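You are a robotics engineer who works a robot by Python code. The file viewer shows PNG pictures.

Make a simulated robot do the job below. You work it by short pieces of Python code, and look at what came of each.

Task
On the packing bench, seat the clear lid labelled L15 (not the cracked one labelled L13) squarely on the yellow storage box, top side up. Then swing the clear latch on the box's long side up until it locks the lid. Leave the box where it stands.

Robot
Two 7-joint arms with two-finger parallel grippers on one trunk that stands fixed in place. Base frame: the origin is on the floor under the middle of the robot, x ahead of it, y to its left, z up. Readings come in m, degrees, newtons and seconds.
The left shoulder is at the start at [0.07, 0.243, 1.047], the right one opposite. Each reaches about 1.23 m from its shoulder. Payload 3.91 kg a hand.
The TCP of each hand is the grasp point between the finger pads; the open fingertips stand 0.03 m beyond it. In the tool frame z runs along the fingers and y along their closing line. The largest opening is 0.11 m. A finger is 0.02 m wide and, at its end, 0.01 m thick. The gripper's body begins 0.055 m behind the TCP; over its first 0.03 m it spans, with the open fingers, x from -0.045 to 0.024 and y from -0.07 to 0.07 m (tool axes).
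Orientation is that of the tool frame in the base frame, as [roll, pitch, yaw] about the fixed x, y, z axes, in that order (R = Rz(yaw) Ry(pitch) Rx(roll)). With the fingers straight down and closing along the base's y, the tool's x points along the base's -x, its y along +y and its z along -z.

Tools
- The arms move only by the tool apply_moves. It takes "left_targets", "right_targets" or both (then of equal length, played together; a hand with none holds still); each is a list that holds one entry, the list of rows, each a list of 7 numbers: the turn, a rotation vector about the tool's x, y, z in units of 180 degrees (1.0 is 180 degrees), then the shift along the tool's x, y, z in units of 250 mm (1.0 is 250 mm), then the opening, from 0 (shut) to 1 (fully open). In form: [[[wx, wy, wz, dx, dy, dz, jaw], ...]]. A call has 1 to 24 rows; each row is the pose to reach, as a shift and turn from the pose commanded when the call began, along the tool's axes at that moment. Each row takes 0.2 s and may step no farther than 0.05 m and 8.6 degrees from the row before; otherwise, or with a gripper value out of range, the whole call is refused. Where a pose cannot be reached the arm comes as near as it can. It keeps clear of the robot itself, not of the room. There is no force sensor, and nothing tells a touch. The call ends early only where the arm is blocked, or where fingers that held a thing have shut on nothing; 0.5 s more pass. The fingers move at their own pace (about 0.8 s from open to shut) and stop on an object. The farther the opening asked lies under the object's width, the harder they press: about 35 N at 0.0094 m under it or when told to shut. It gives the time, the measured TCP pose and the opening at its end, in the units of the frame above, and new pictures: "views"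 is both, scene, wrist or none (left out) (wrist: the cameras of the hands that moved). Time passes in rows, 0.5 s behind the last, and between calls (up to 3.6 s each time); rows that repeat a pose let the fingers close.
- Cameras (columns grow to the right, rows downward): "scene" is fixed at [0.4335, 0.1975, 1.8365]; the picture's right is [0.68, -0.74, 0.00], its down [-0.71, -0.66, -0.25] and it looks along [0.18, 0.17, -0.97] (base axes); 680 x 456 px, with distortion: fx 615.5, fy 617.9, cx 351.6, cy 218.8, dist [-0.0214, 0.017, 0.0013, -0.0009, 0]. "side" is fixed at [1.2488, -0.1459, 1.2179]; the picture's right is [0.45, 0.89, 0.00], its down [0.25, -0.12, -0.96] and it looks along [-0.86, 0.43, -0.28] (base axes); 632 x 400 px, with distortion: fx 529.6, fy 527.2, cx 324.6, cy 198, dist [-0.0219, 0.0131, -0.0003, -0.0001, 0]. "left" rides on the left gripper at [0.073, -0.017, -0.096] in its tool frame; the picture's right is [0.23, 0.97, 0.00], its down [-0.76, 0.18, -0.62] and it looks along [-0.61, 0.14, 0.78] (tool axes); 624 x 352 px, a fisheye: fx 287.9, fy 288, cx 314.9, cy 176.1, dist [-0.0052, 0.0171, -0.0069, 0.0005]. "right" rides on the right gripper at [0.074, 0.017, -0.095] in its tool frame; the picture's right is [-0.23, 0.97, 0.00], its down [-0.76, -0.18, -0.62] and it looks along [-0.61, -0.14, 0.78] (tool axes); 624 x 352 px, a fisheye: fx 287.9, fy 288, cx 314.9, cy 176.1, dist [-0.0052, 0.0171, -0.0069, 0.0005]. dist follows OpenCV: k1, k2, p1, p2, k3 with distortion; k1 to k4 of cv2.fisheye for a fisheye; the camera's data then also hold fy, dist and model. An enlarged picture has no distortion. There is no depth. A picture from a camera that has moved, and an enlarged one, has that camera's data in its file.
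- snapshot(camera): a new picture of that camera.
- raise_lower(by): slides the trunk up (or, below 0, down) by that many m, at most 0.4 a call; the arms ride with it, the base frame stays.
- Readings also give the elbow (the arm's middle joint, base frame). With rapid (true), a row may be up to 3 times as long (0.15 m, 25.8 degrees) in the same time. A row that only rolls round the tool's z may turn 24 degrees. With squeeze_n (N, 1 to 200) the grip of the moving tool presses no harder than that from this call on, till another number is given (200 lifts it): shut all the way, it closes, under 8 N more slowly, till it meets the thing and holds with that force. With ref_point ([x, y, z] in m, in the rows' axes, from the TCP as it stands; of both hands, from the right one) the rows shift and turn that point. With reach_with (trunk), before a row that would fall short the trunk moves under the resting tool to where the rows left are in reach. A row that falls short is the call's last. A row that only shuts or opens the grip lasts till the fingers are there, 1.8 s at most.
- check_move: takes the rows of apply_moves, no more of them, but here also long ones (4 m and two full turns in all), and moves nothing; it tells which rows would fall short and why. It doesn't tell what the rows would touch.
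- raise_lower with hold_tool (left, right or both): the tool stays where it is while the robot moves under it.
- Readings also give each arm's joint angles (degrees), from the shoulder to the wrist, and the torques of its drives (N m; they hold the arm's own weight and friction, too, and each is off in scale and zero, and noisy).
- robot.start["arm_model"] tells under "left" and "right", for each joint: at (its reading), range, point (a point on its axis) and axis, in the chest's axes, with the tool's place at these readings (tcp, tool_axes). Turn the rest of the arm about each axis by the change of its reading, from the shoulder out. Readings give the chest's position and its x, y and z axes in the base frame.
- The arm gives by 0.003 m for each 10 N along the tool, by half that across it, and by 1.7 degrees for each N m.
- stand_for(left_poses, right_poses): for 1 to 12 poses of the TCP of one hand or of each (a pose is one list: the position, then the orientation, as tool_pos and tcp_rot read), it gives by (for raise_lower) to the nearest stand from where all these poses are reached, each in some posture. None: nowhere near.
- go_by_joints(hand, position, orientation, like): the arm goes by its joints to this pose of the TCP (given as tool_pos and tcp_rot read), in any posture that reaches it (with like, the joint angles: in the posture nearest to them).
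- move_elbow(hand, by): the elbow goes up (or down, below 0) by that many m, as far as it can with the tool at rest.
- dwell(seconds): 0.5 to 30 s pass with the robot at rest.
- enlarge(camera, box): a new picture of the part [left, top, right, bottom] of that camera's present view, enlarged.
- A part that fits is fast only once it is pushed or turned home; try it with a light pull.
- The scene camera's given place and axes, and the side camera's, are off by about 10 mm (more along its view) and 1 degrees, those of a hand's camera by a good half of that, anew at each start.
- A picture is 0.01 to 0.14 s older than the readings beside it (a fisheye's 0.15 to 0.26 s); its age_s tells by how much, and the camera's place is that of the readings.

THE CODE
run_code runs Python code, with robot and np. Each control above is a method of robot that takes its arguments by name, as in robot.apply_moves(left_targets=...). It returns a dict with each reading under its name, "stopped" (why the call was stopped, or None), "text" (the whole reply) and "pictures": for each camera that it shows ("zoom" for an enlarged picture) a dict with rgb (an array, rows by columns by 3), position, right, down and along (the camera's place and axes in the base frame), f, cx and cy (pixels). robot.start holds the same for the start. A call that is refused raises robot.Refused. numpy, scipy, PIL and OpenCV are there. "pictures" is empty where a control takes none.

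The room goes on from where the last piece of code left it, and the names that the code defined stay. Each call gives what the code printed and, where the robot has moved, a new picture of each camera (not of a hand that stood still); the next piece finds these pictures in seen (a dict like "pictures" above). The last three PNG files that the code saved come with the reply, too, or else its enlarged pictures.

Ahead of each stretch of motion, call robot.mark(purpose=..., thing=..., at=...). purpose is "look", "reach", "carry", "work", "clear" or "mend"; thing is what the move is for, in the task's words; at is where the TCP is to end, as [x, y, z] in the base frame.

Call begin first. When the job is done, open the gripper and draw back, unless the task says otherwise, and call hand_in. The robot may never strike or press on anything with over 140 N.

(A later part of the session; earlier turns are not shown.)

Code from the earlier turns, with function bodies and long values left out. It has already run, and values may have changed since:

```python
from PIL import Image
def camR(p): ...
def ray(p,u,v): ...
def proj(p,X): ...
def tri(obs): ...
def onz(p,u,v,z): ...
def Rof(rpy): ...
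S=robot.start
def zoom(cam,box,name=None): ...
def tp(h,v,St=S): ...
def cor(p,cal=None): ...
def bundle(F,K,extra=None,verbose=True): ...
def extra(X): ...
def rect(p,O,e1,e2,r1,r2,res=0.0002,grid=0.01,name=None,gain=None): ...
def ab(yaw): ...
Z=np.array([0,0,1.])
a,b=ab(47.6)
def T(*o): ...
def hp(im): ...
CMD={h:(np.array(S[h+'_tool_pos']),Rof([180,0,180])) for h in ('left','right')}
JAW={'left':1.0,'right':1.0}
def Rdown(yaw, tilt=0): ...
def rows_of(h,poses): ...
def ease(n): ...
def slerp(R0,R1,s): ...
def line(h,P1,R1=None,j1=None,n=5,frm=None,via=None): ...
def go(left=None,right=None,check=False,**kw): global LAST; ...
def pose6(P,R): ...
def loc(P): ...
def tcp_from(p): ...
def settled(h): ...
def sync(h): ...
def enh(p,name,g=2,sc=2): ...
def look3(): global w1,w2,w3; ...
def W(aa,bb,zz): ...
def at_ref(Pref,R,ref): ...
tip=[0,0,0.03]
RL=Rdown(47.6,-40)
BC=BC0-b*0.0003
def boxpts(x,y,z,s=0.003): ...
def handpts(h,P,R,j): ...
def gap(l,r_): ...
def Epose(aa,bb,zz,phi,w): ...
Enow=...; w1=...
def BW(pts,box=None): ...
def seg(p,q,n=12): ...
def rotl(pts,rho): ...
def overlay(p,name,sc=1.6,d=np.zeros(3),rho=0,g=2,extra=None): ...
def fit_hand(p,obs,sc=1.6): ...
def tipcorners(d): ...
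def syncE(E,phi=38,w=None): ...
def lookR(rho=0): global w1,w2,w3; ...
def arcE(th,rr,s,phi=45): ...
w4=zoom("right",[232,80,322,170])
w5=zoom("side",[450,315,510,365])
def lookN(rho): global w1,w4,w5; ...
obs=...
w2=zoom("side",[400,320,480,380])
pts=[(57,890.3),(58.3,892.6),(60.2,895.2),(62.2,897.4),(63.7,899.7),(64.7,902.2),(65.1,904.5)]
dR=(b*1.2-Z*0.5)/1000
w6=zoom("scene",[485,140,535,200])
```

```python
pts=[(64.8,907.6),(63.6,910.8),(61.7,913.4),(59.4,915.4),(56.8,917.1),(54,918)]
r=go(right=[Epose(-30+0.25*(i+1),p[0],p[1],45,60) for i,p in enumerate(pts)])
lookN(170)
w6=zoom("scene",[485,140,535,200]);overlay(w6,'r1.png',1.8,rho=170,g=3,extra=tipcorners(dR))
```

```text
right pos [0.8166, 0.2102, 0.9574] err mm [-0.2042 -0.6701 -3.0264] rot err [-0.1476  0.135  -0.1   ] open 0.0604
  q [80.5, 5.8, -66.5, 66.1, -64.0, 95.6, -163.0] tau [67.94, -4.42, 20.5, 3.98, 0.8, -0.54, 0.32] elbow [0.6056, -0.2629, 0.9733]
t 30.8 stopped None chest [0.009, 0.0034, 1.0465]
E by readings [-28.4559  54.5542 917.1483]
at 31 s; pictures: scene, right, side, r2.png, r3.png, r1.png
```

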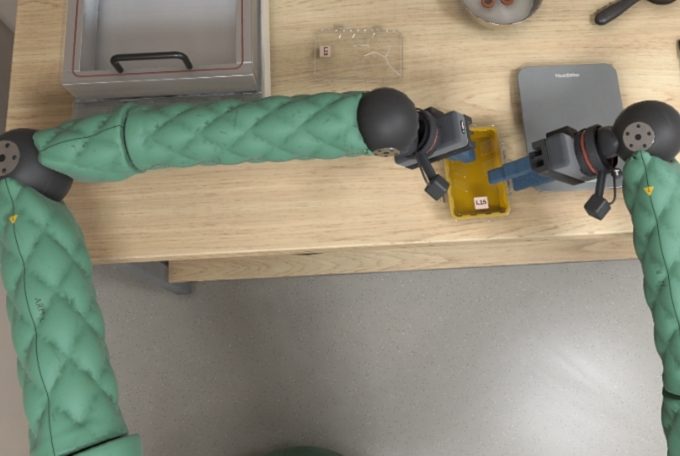

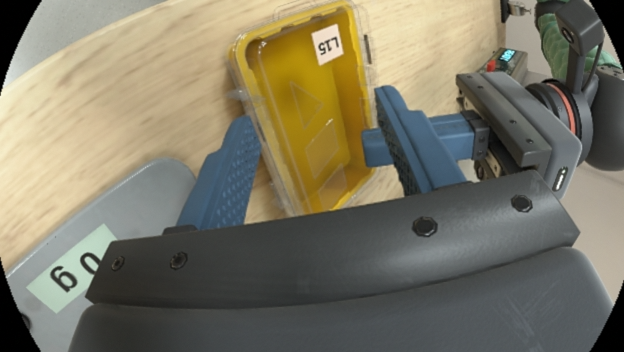

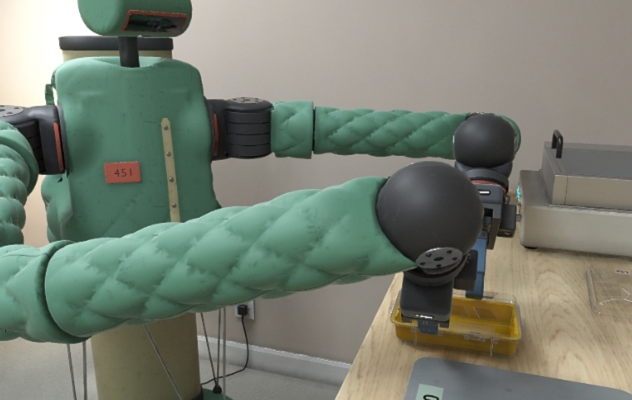

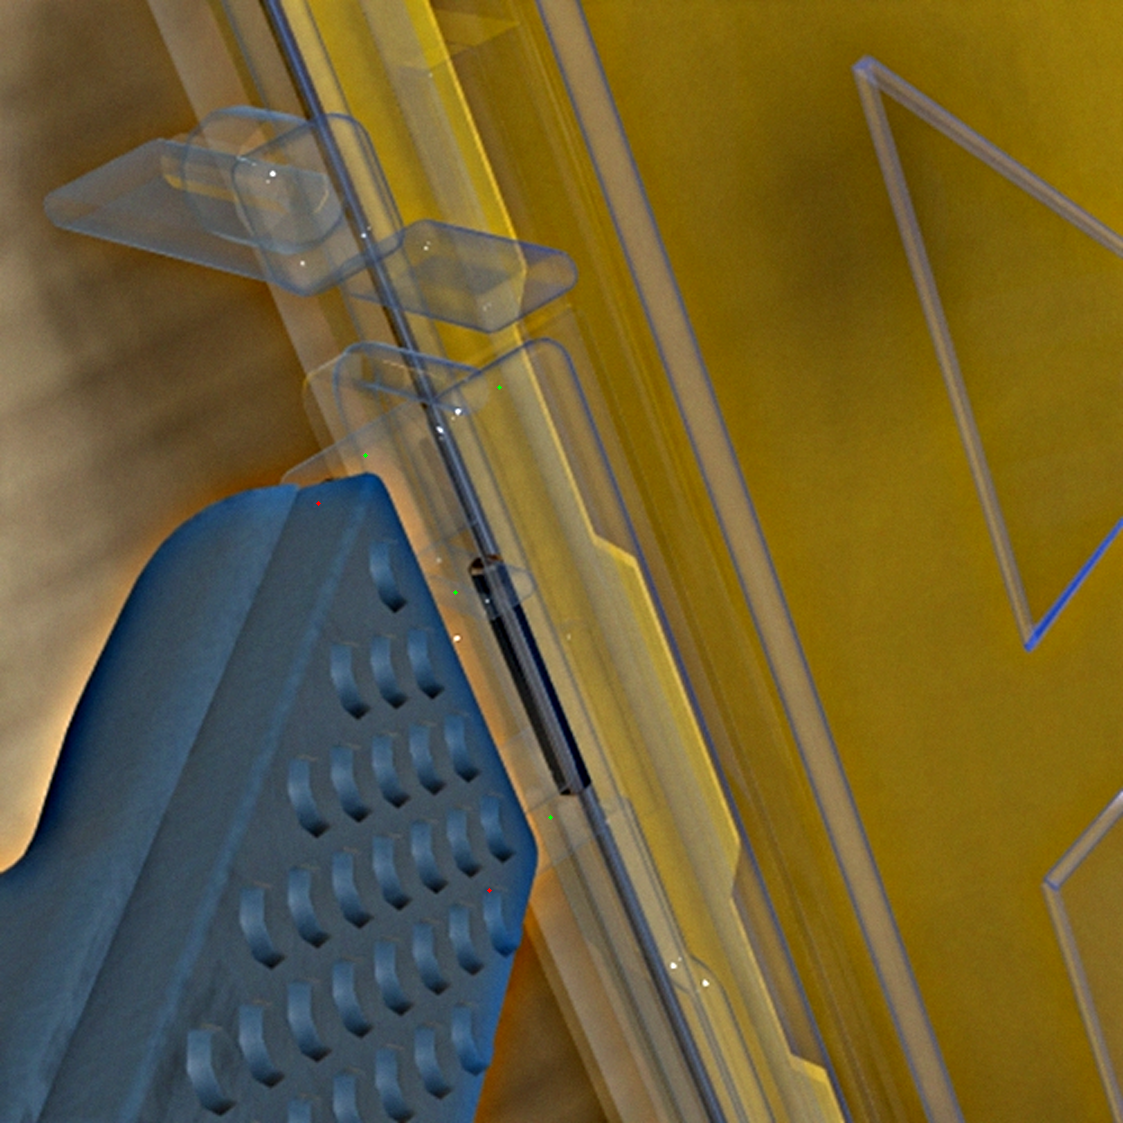

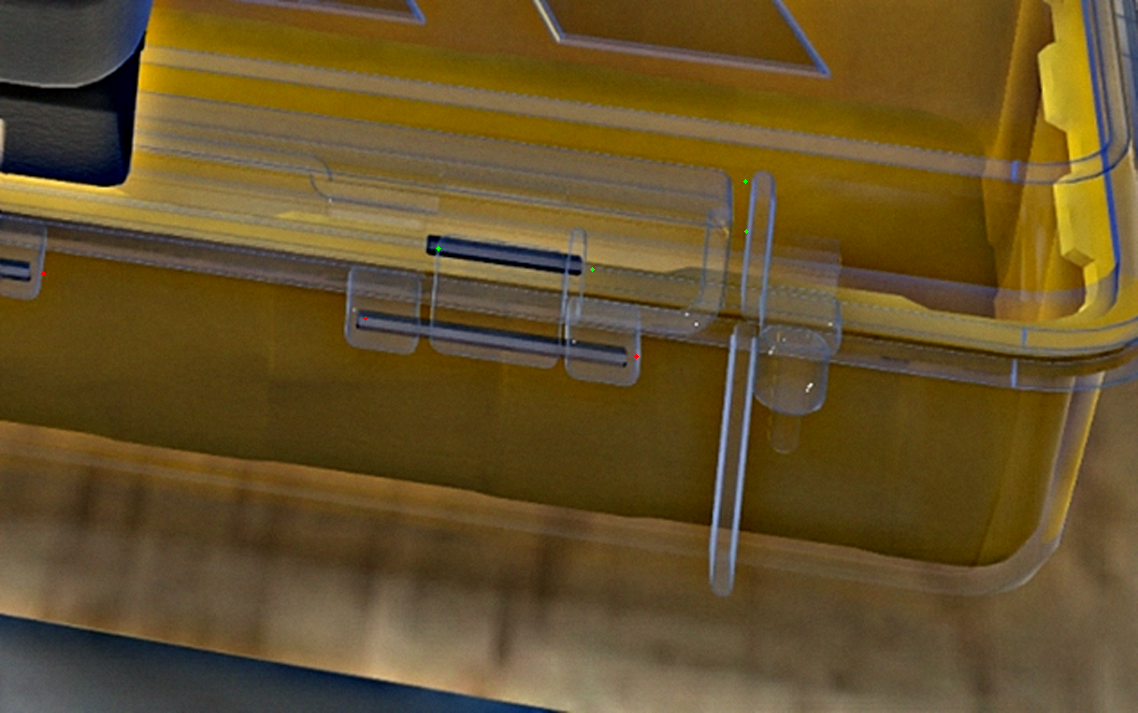

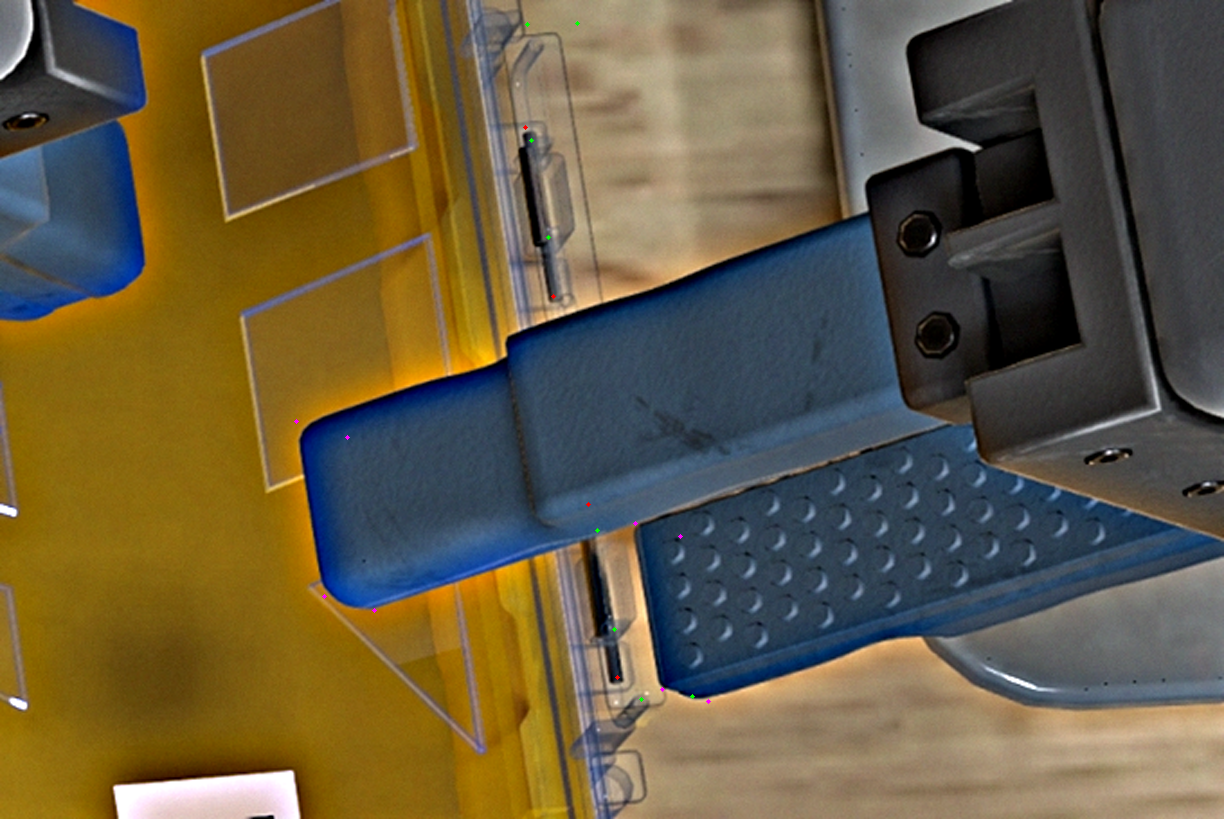

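```python
r=go(right=[Epose(-28.5,p[0],p[1],45,60) for p in ((52.7,918),(51.5,918))])
lookN(180)
w6=zoom("scene",[485,140,535,200]);overlay(w6,'r1.png',1.8,rho=180,g=3,extra=tipcorners(dR))
```

```text
right pos [0.8164, 0.2116, 0.9586] err mm [ 1.4419 -0.9559 -1.8264] rot err [-0.4178 -0.1594 -0.2993] open 0.0608
  q [80.6, 5.8, -66.6, 66.5, -64.2, 95.5, -162.8] tau [69.16, -7.31, 19.98, 5.9, 2.16, -1.01, 0.24] elbow [0.6053, -0.2651, 0.9748]
t 31.5 stopped None chest [0.0115, 0.003, 1.0471]
E by readings [-26.637   55.4661 916.8803]
at 32 s; pictures: scene, side, r2.png, r3.png, r1.png
```

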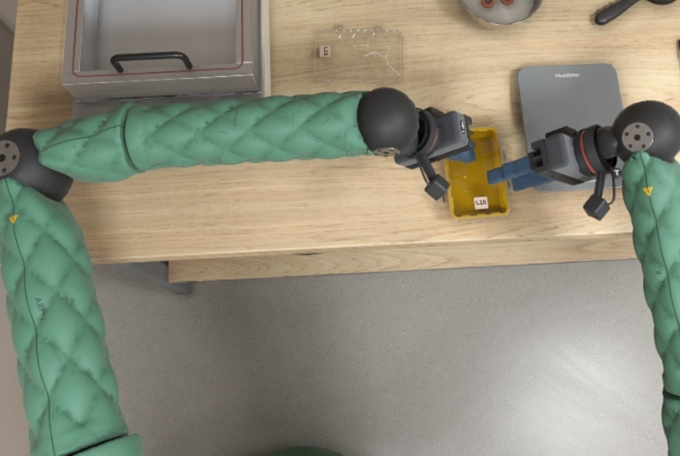

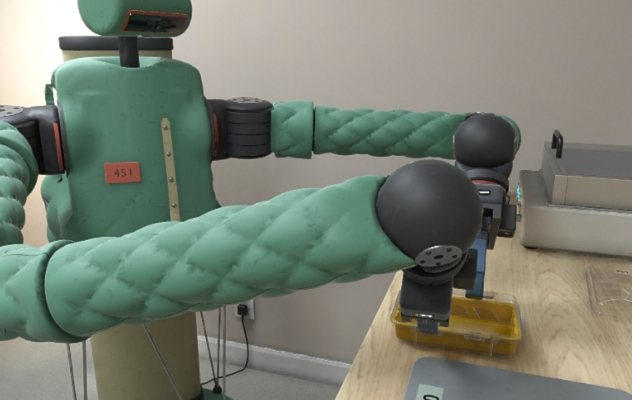

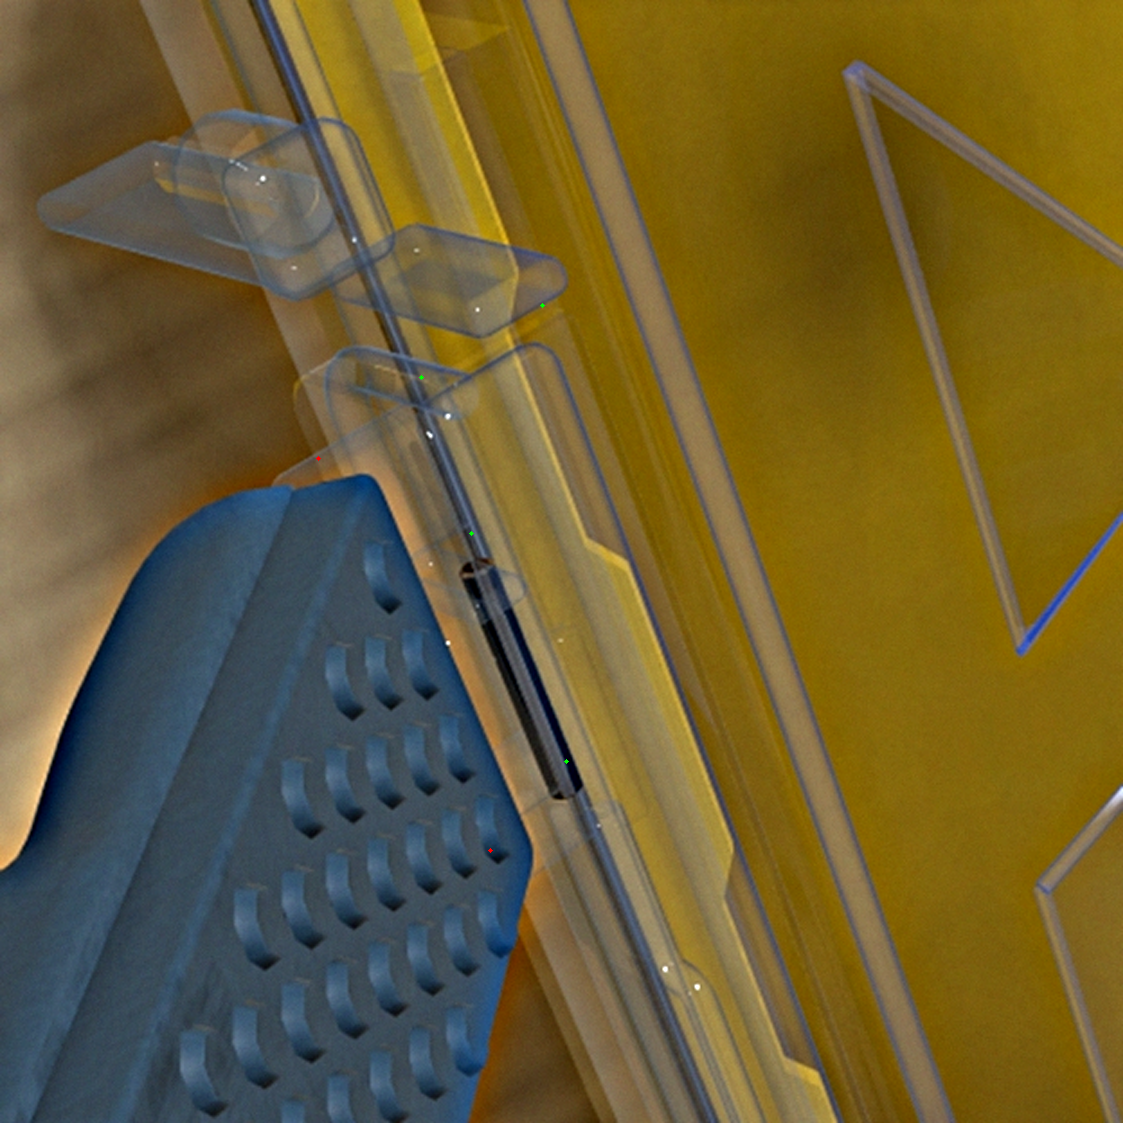

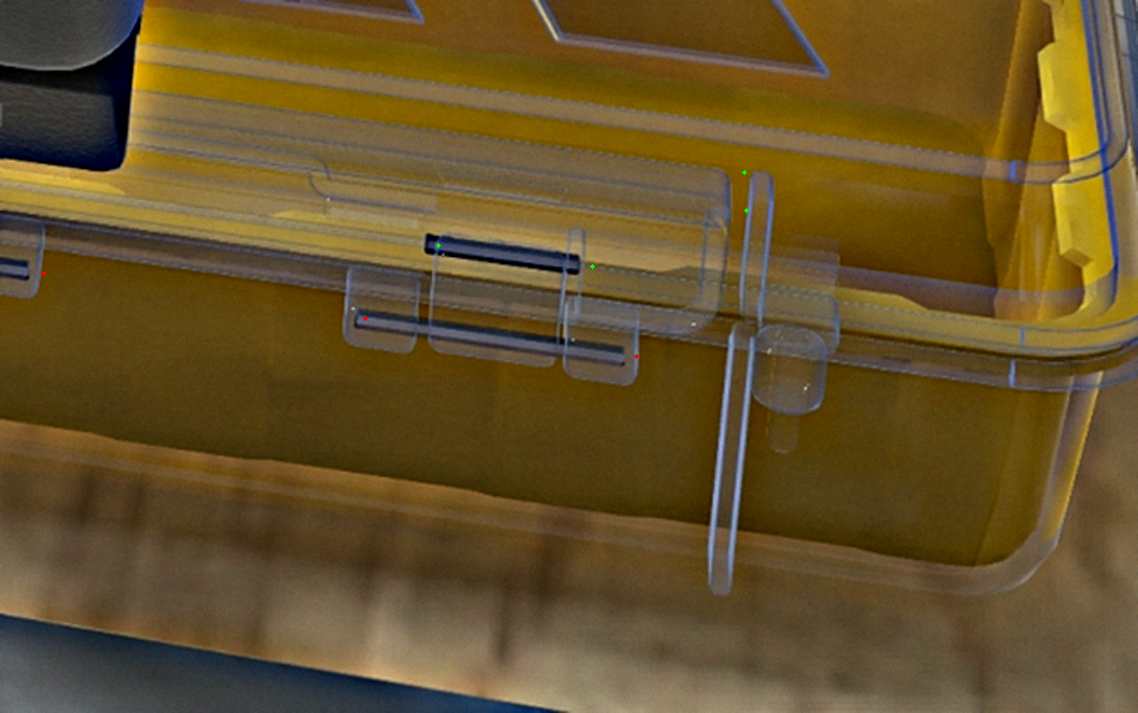

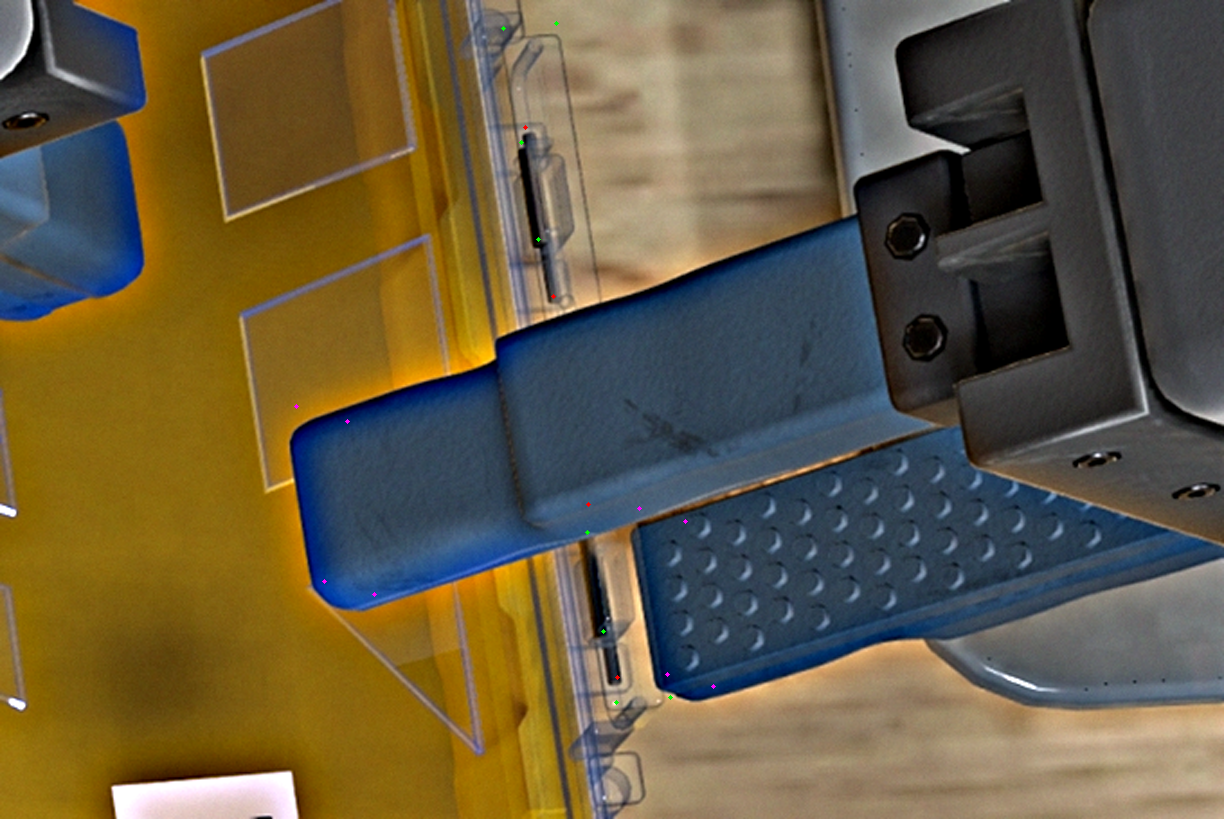

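```python
PR,RR=CMD['right'];PLf,_=CMD['left']
dr=[(4,0.5),(12,5),(24,17),(37,33),(49,50),(60,66),(68,79),(74,88),(77,93),(78,95)]
dl=[(0,0),(0,0),(-0.7,4),(-2,11),(-9,25),(-20,45),(-32,66),(-42,84),(-48,95),(-50,100)]
pr=[(PR+b*x/1000+Z*z/1000,RR,JAW['right'] if i<5 else 1.0) for i,(x,z) in enumerate(dr)]
plft=[(PLf+b*x/1000+Z*z/1000,RL,0 if i<7 else 1.0) for i,(x,z) in enumerate(dl)]
print([round(gap(l,q)) for l,q in zip(plft,pr)])
c=go(left=plft,right=pr,check=True)
if 'every row is in reach' in c['text']:
    robot.mark(purpose="clear",thing="yellow storage box",at=[float(x) for x in pr[-1][0]])
    r=go(left=plft,right=pr)
w2=zoom("side",[380,260,540,370])
rect(w2,BC+b*0.0485,a,Z,(-0.09,0.09),(0.87,0.98),res=0.00015,grid=0.005,name='r1.png',gain=2)
w5=zoom("side",[450,315,510,365]);overlay(w5,'r2.png',1.8,rho=180,g=3)
w3=zoom("scene",[430,115,560,230])
rect(w3,BC+Z*0.908,b,a,(-0.07,0.11),(-0.095,0.09),res=0.0002,name='r3.png',gain=2)
```

```text
[34, 41, 54, 67, 82, 81, 102, 68, 74, 76]
every row is in reach
left pos [0.7547, 0.3346, 1.0456] err mm [1.2181 1.5852 0.6908] rot err [-0.2152  0.0608  0.1002] open 0.1097
  q [92.2, 69.2, -74.8, 114.5, 94.7, -65.0, 94.3] tau [32.94, -4.09, 19.3, -3.85, -0.12, 0.79, 0.02] elbow [0.2945, 0.7355, 1.0618]
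right pos [0.873, 0.1597, 1.0526] err mm [ 0.4424 -0.2603 -2.8264] rot err [ 0.2764  0.1536 -0.1997] open 0.11
  q [87.3, 5.2, -63.2, 56.0, -61.2, 104.0, -166.4] tau [70.06, -2.06, 17.1, 3.5, 0.61, -0.41, 0.0] elbow [0.6122, -0.2592, 1.0391]
t 34.0 stopped None chest [0.0116, 0.0045, 1.0449]
at 34 s; pictures: scene, right, left, side, r1.png, r2.png, r3.png
```

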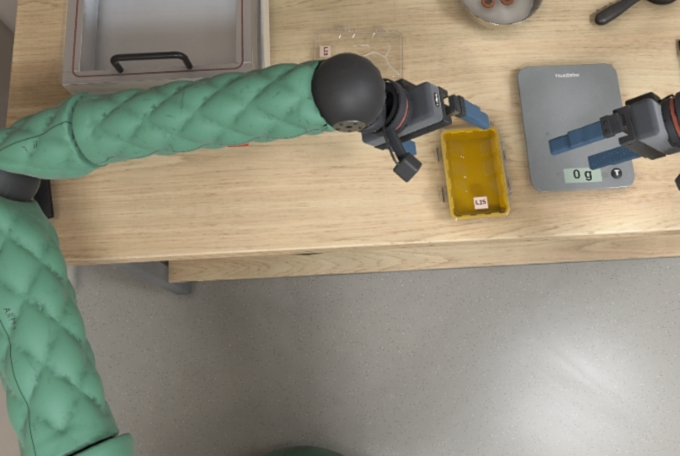

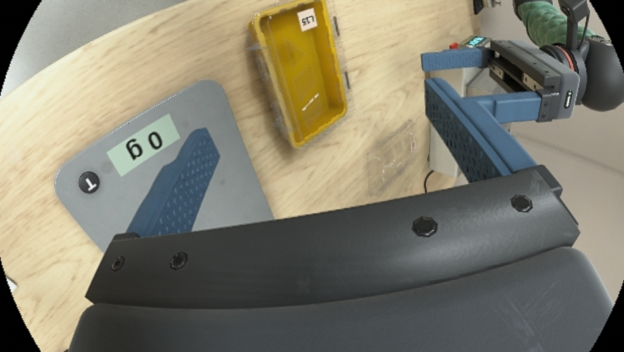

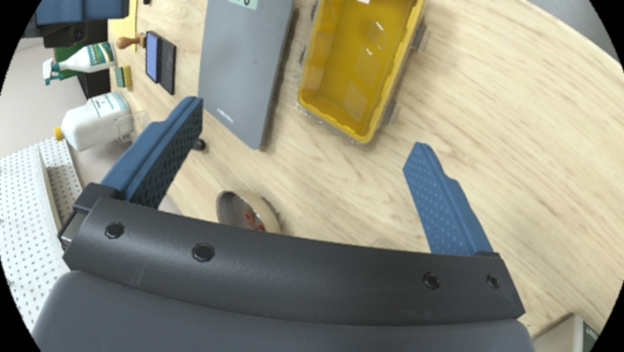

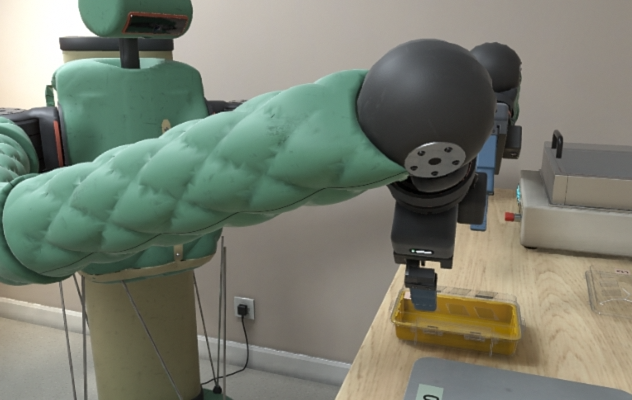

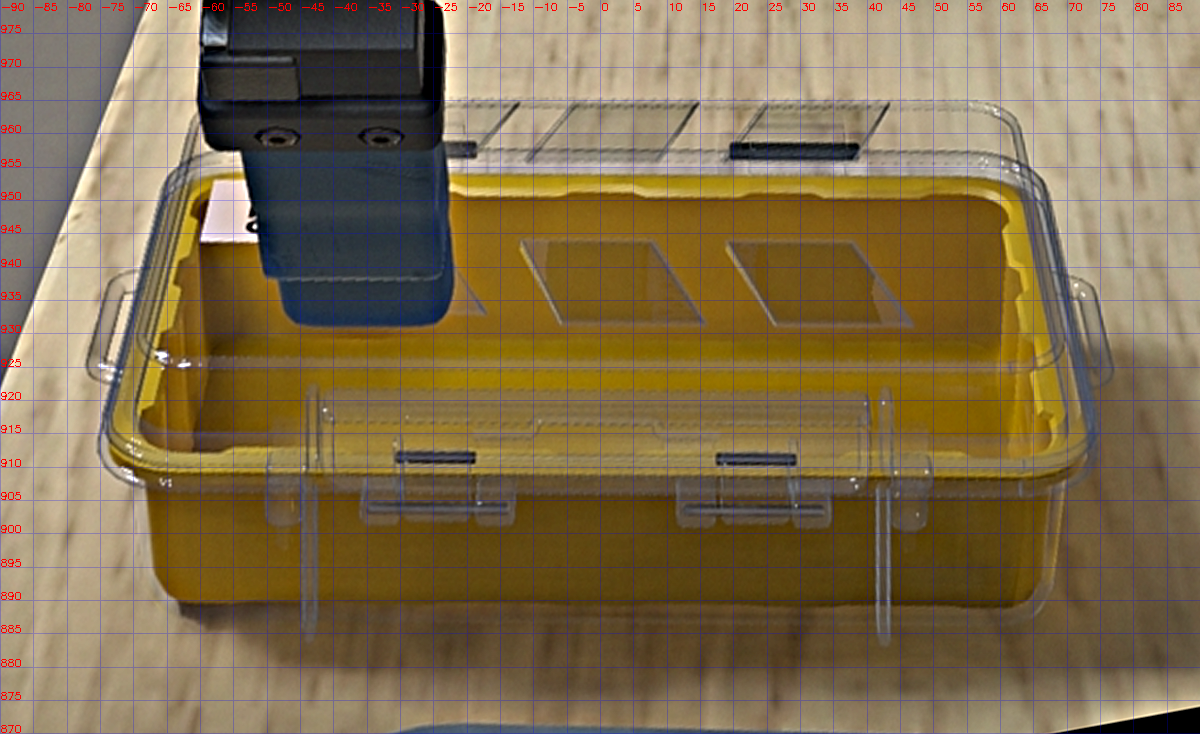

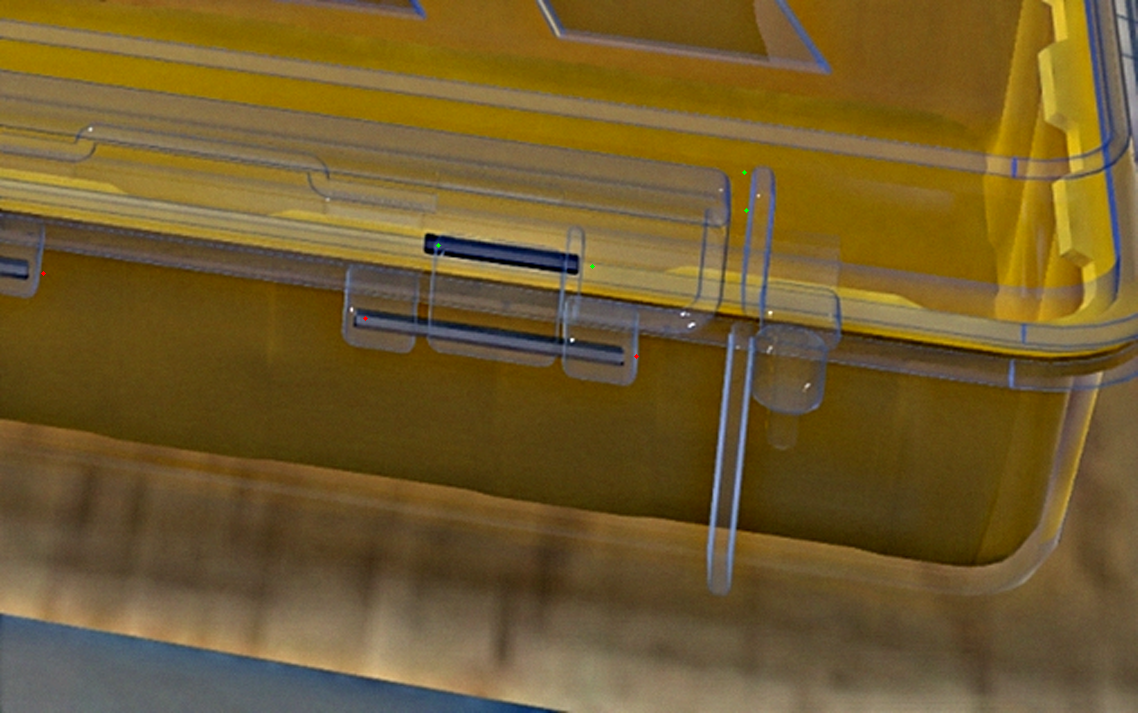

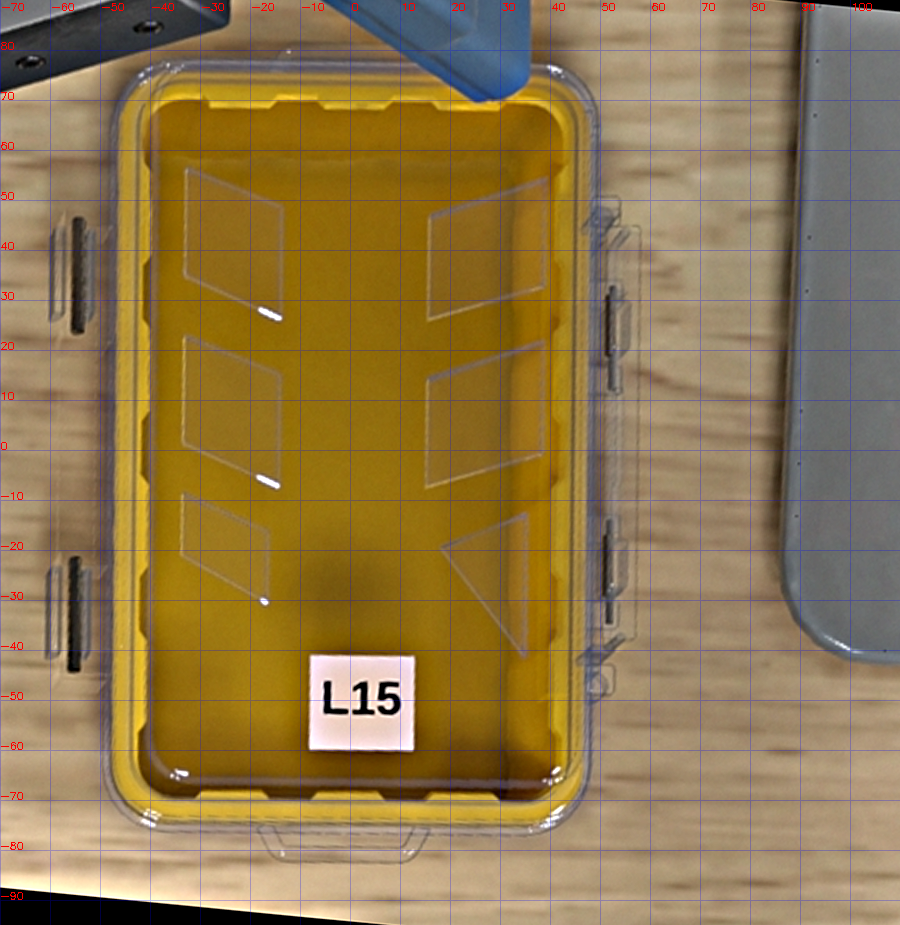

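```python
v1=zoom("left",[290,0,440,155])
rect(v1,BC-b*0.0485,-a,Z,(-0.09,0.06),(0.87,0.95),res=0.000125,grid=0.005,name='r1.png',gain=2.5)
v2=zoom("right",[235,0,365,155]);enh(v2,'r2.png',2.5,1.8)
# height of the embossed corners on the lid, from the rectified scene and side views
def two(sb,sa,da,dz):
    A=np.zeros((3,3));B=np.zeros(3)
    for o,X in ((cor(w3)['position'],W(sa,sb,908)),(cor(w2)['position'],W(da,48.5,dz))):
        d=(X-o)/np.linalg.norm(X-o);M=np.eye(3)-np.outer(d,d);A+=M;B+=M@o
    return loc(np.linalg.solve(A,B))
print(two(-33.3,22.6,14.6,964.5),two(-33,56.2,43.3,964.5),two(38.8,21.7,15.6,931.5),two(39.3,54.5,46.8,931.2))
now=robot.snapshot(camera='scene')['pictures']['scene']['rgb']
v3=zoom("right",[440,0,530,70])
Image.fromarray(np.vstack([np.hstack([S['pictures']['scene']['rgb'],now]),np.pad(v3['rgb'],((0,0),(0,1360-624),(0,0)))])).save('r3.png')
```

```text
[ 16.8423 -36.8152 925.2136] [ 49.821  -36.5415 925.3238] [ 16.1257  34.2555 924.1548] [ 48.2028  34.7412 924.155 ]
at 34 s; pictures: r1.png, r2.png, r3.png
```

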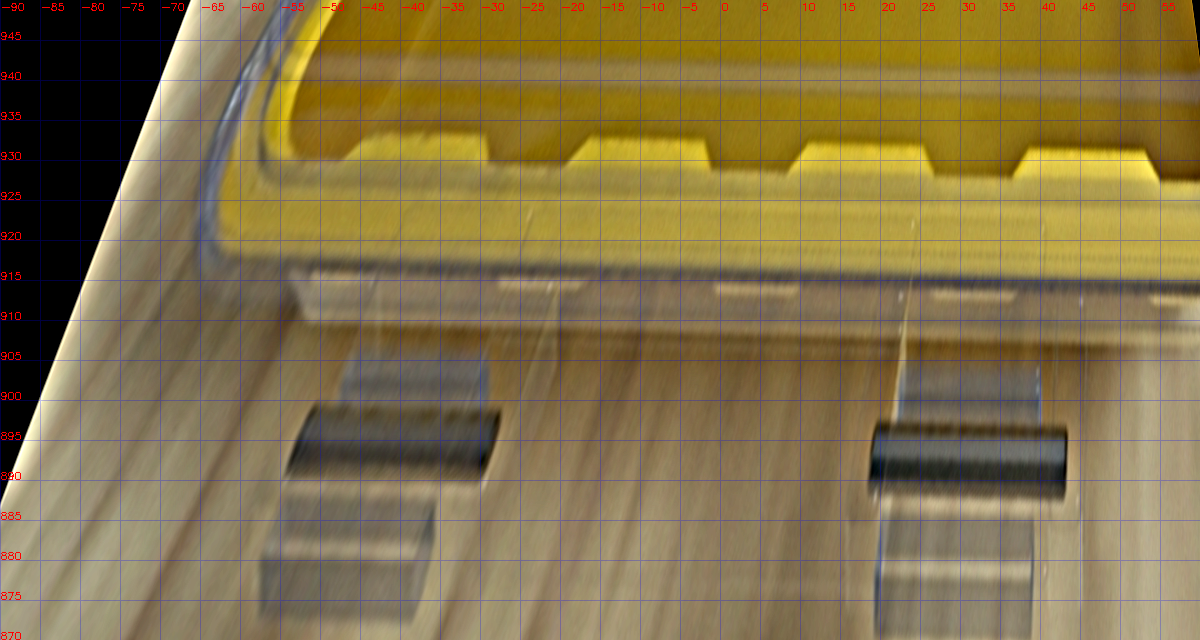

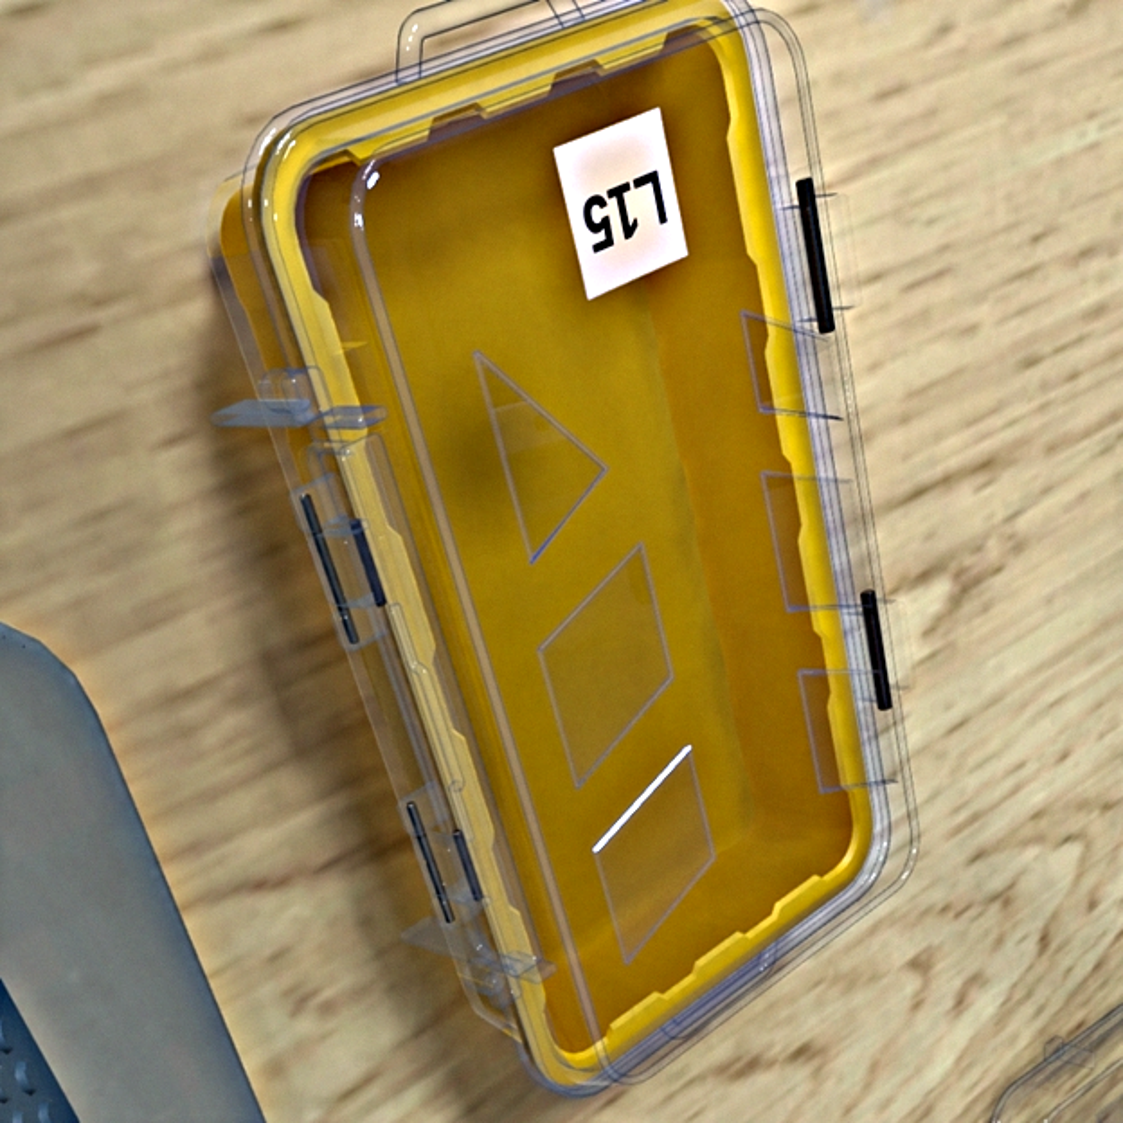

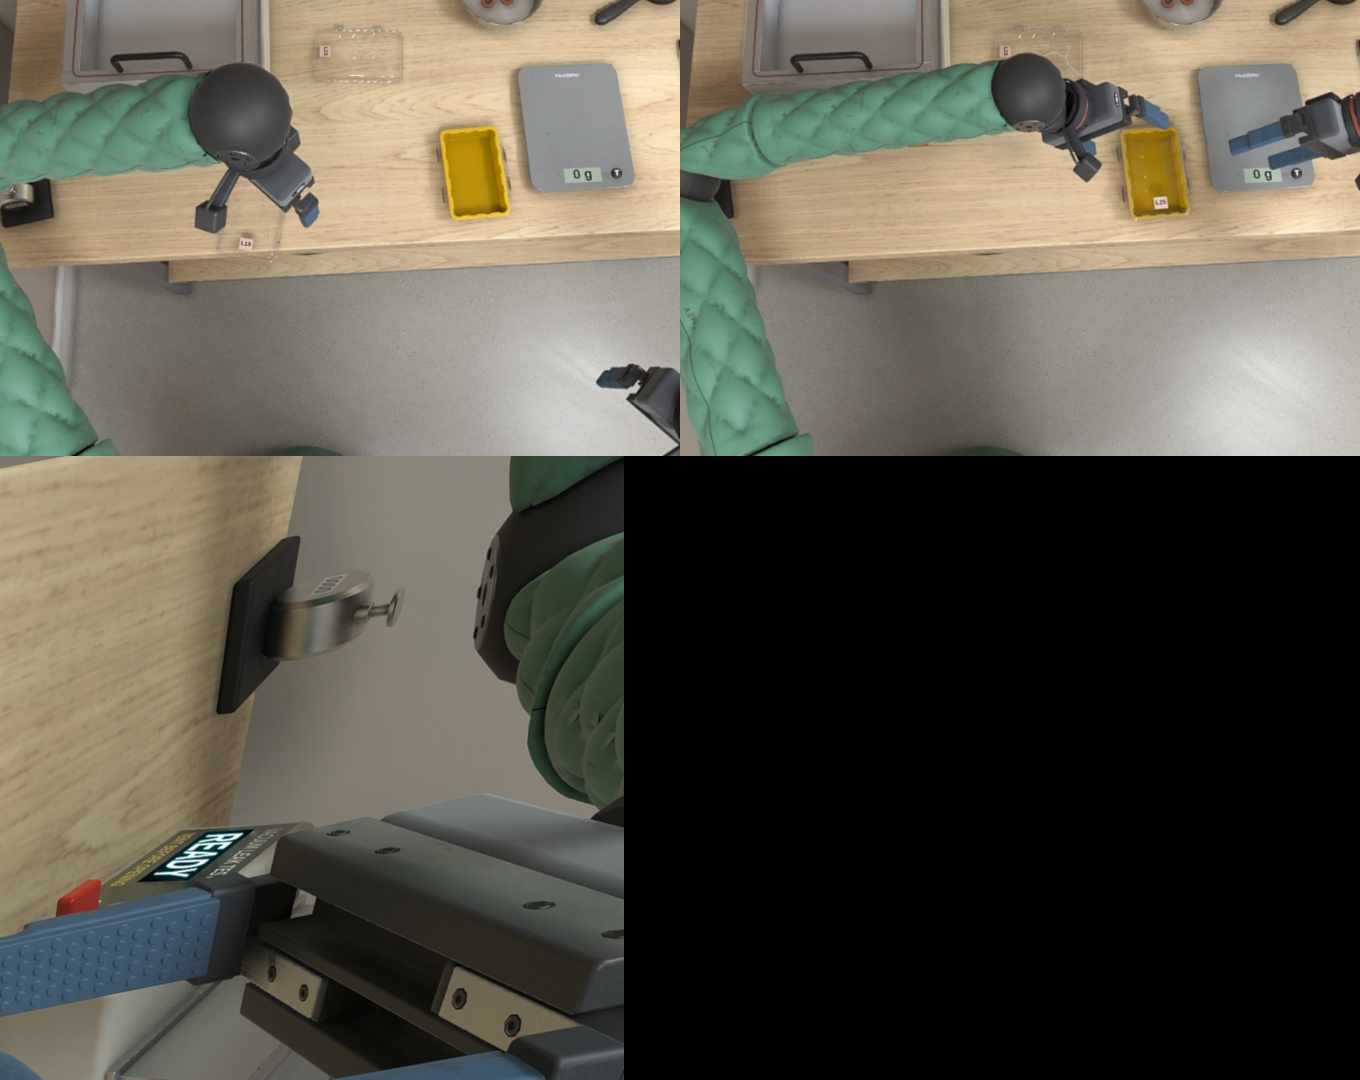

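```python
def hingeview(name):
    p=zoom("side",[455,275,530,325]);enh(p,name,3,1.8);return p
hv0=hingeview('r1.png')
sync('left');P,R=CMD['left'];t0=loc(P+R@tip);print(t0)
keys=[(17,-52,1014,-36),(13,-47,1001,-30),(9,-41,986,-23),(5,-35,970,-16),(2,-29,954,-11),(0,-25,941,-10),(0,-24,932,-10),(0,-24,926,-10),(0,-23.7,920,-10),(0,-23.4,915,-10)]
path=[(at_ref(W(x,y,z),Rdown(47.6,t),tip),Rdown(47.6,t),0) for x,y,z,t in keys]
rp=(*CMD['right'],1.0)
print([round(gap((p[0],p[1],max(0,1-0.2*max(0,i-1))),rp)) for i,p in enumerate(path)])
c=go(left=path,check=True)
```

```text
[  21.4776  -56.2505 1022.912 ]
[72, 67, 74, 62, 52, 48, 49, 50, 51, 52]
every row is in reach
at 34 s; pictures: scene, side, r1.png
```

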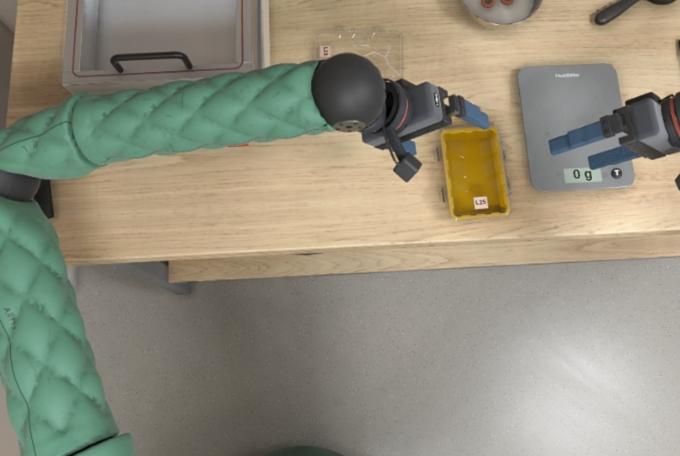

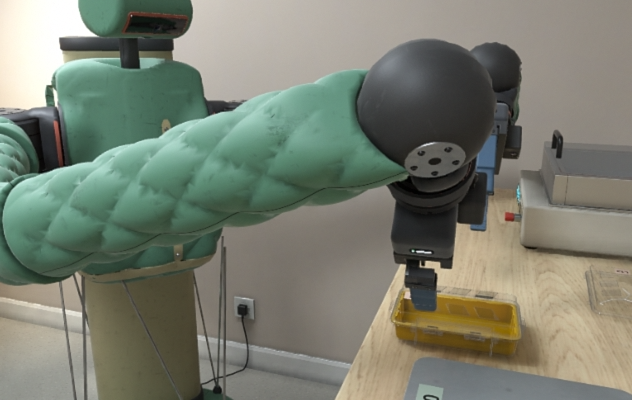

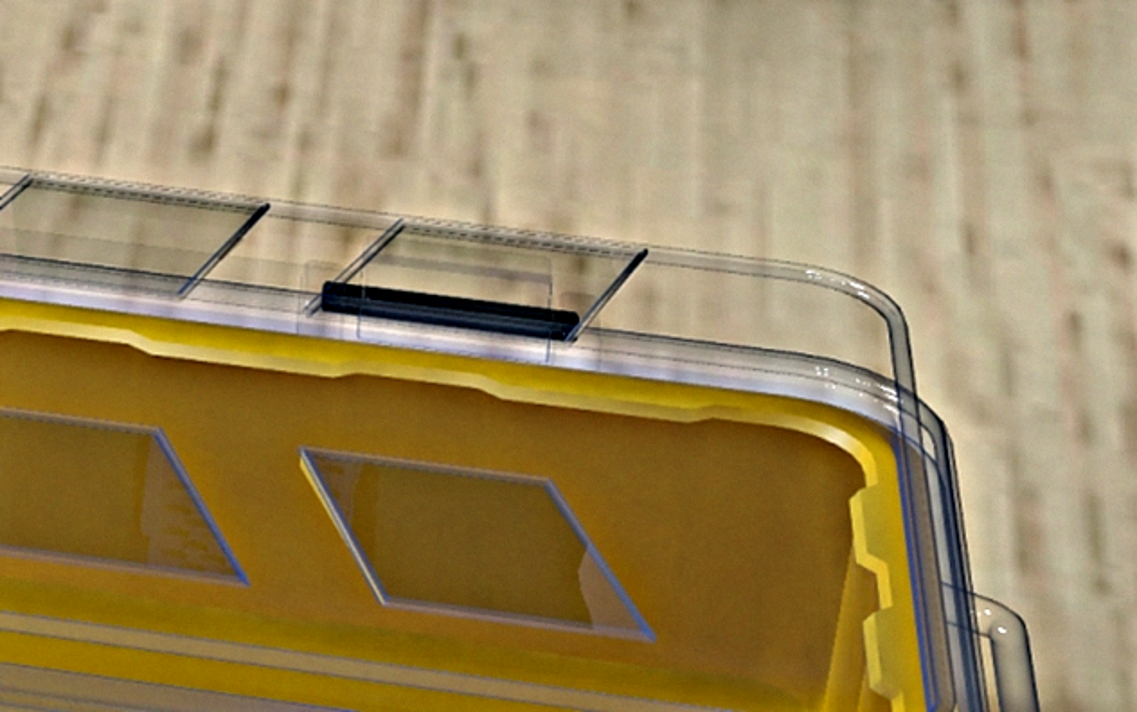

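```python
robot.mark(purpose="work",thing="clear lid labelled L15",at=[float(x) for x in path[-1][0]])
r=go(left=path)
P,R=settled('left');print(loc(P+R@tip))
hv1=hingeview('r1.png')
w5=zoom("side",[450,315,510,365]);overlay(w5,'r2.png',1.8,rho=180,g=3)
v2=zoom("right",[235,0,365,155]);enh(v2,'r3.png',2.5,1.8)
```

```text
left pos [0.7734, 0.2874, 0.9513] err mm [-1.6185 -0.2198  6.7558] rot err [-0.4046 -0.4431  0.    ] open 0.0216
  q [93.7, 56.1, -83.9, 107.2, 92.5, -87.5, 98.9] tau [29.77, -5.66, 9.97, -2.09, -0.11, 0.59, 0.22] elbow [0.4003, 0.6727, 1.0713]
t 36.5 stopped None chest [0.0096, 0.0026, 1.046]
[ -0.3912 -24.2997 921.679 ]
at 37 s; pictures: scene, left, side, r1.png, r2.png, r3.png
```

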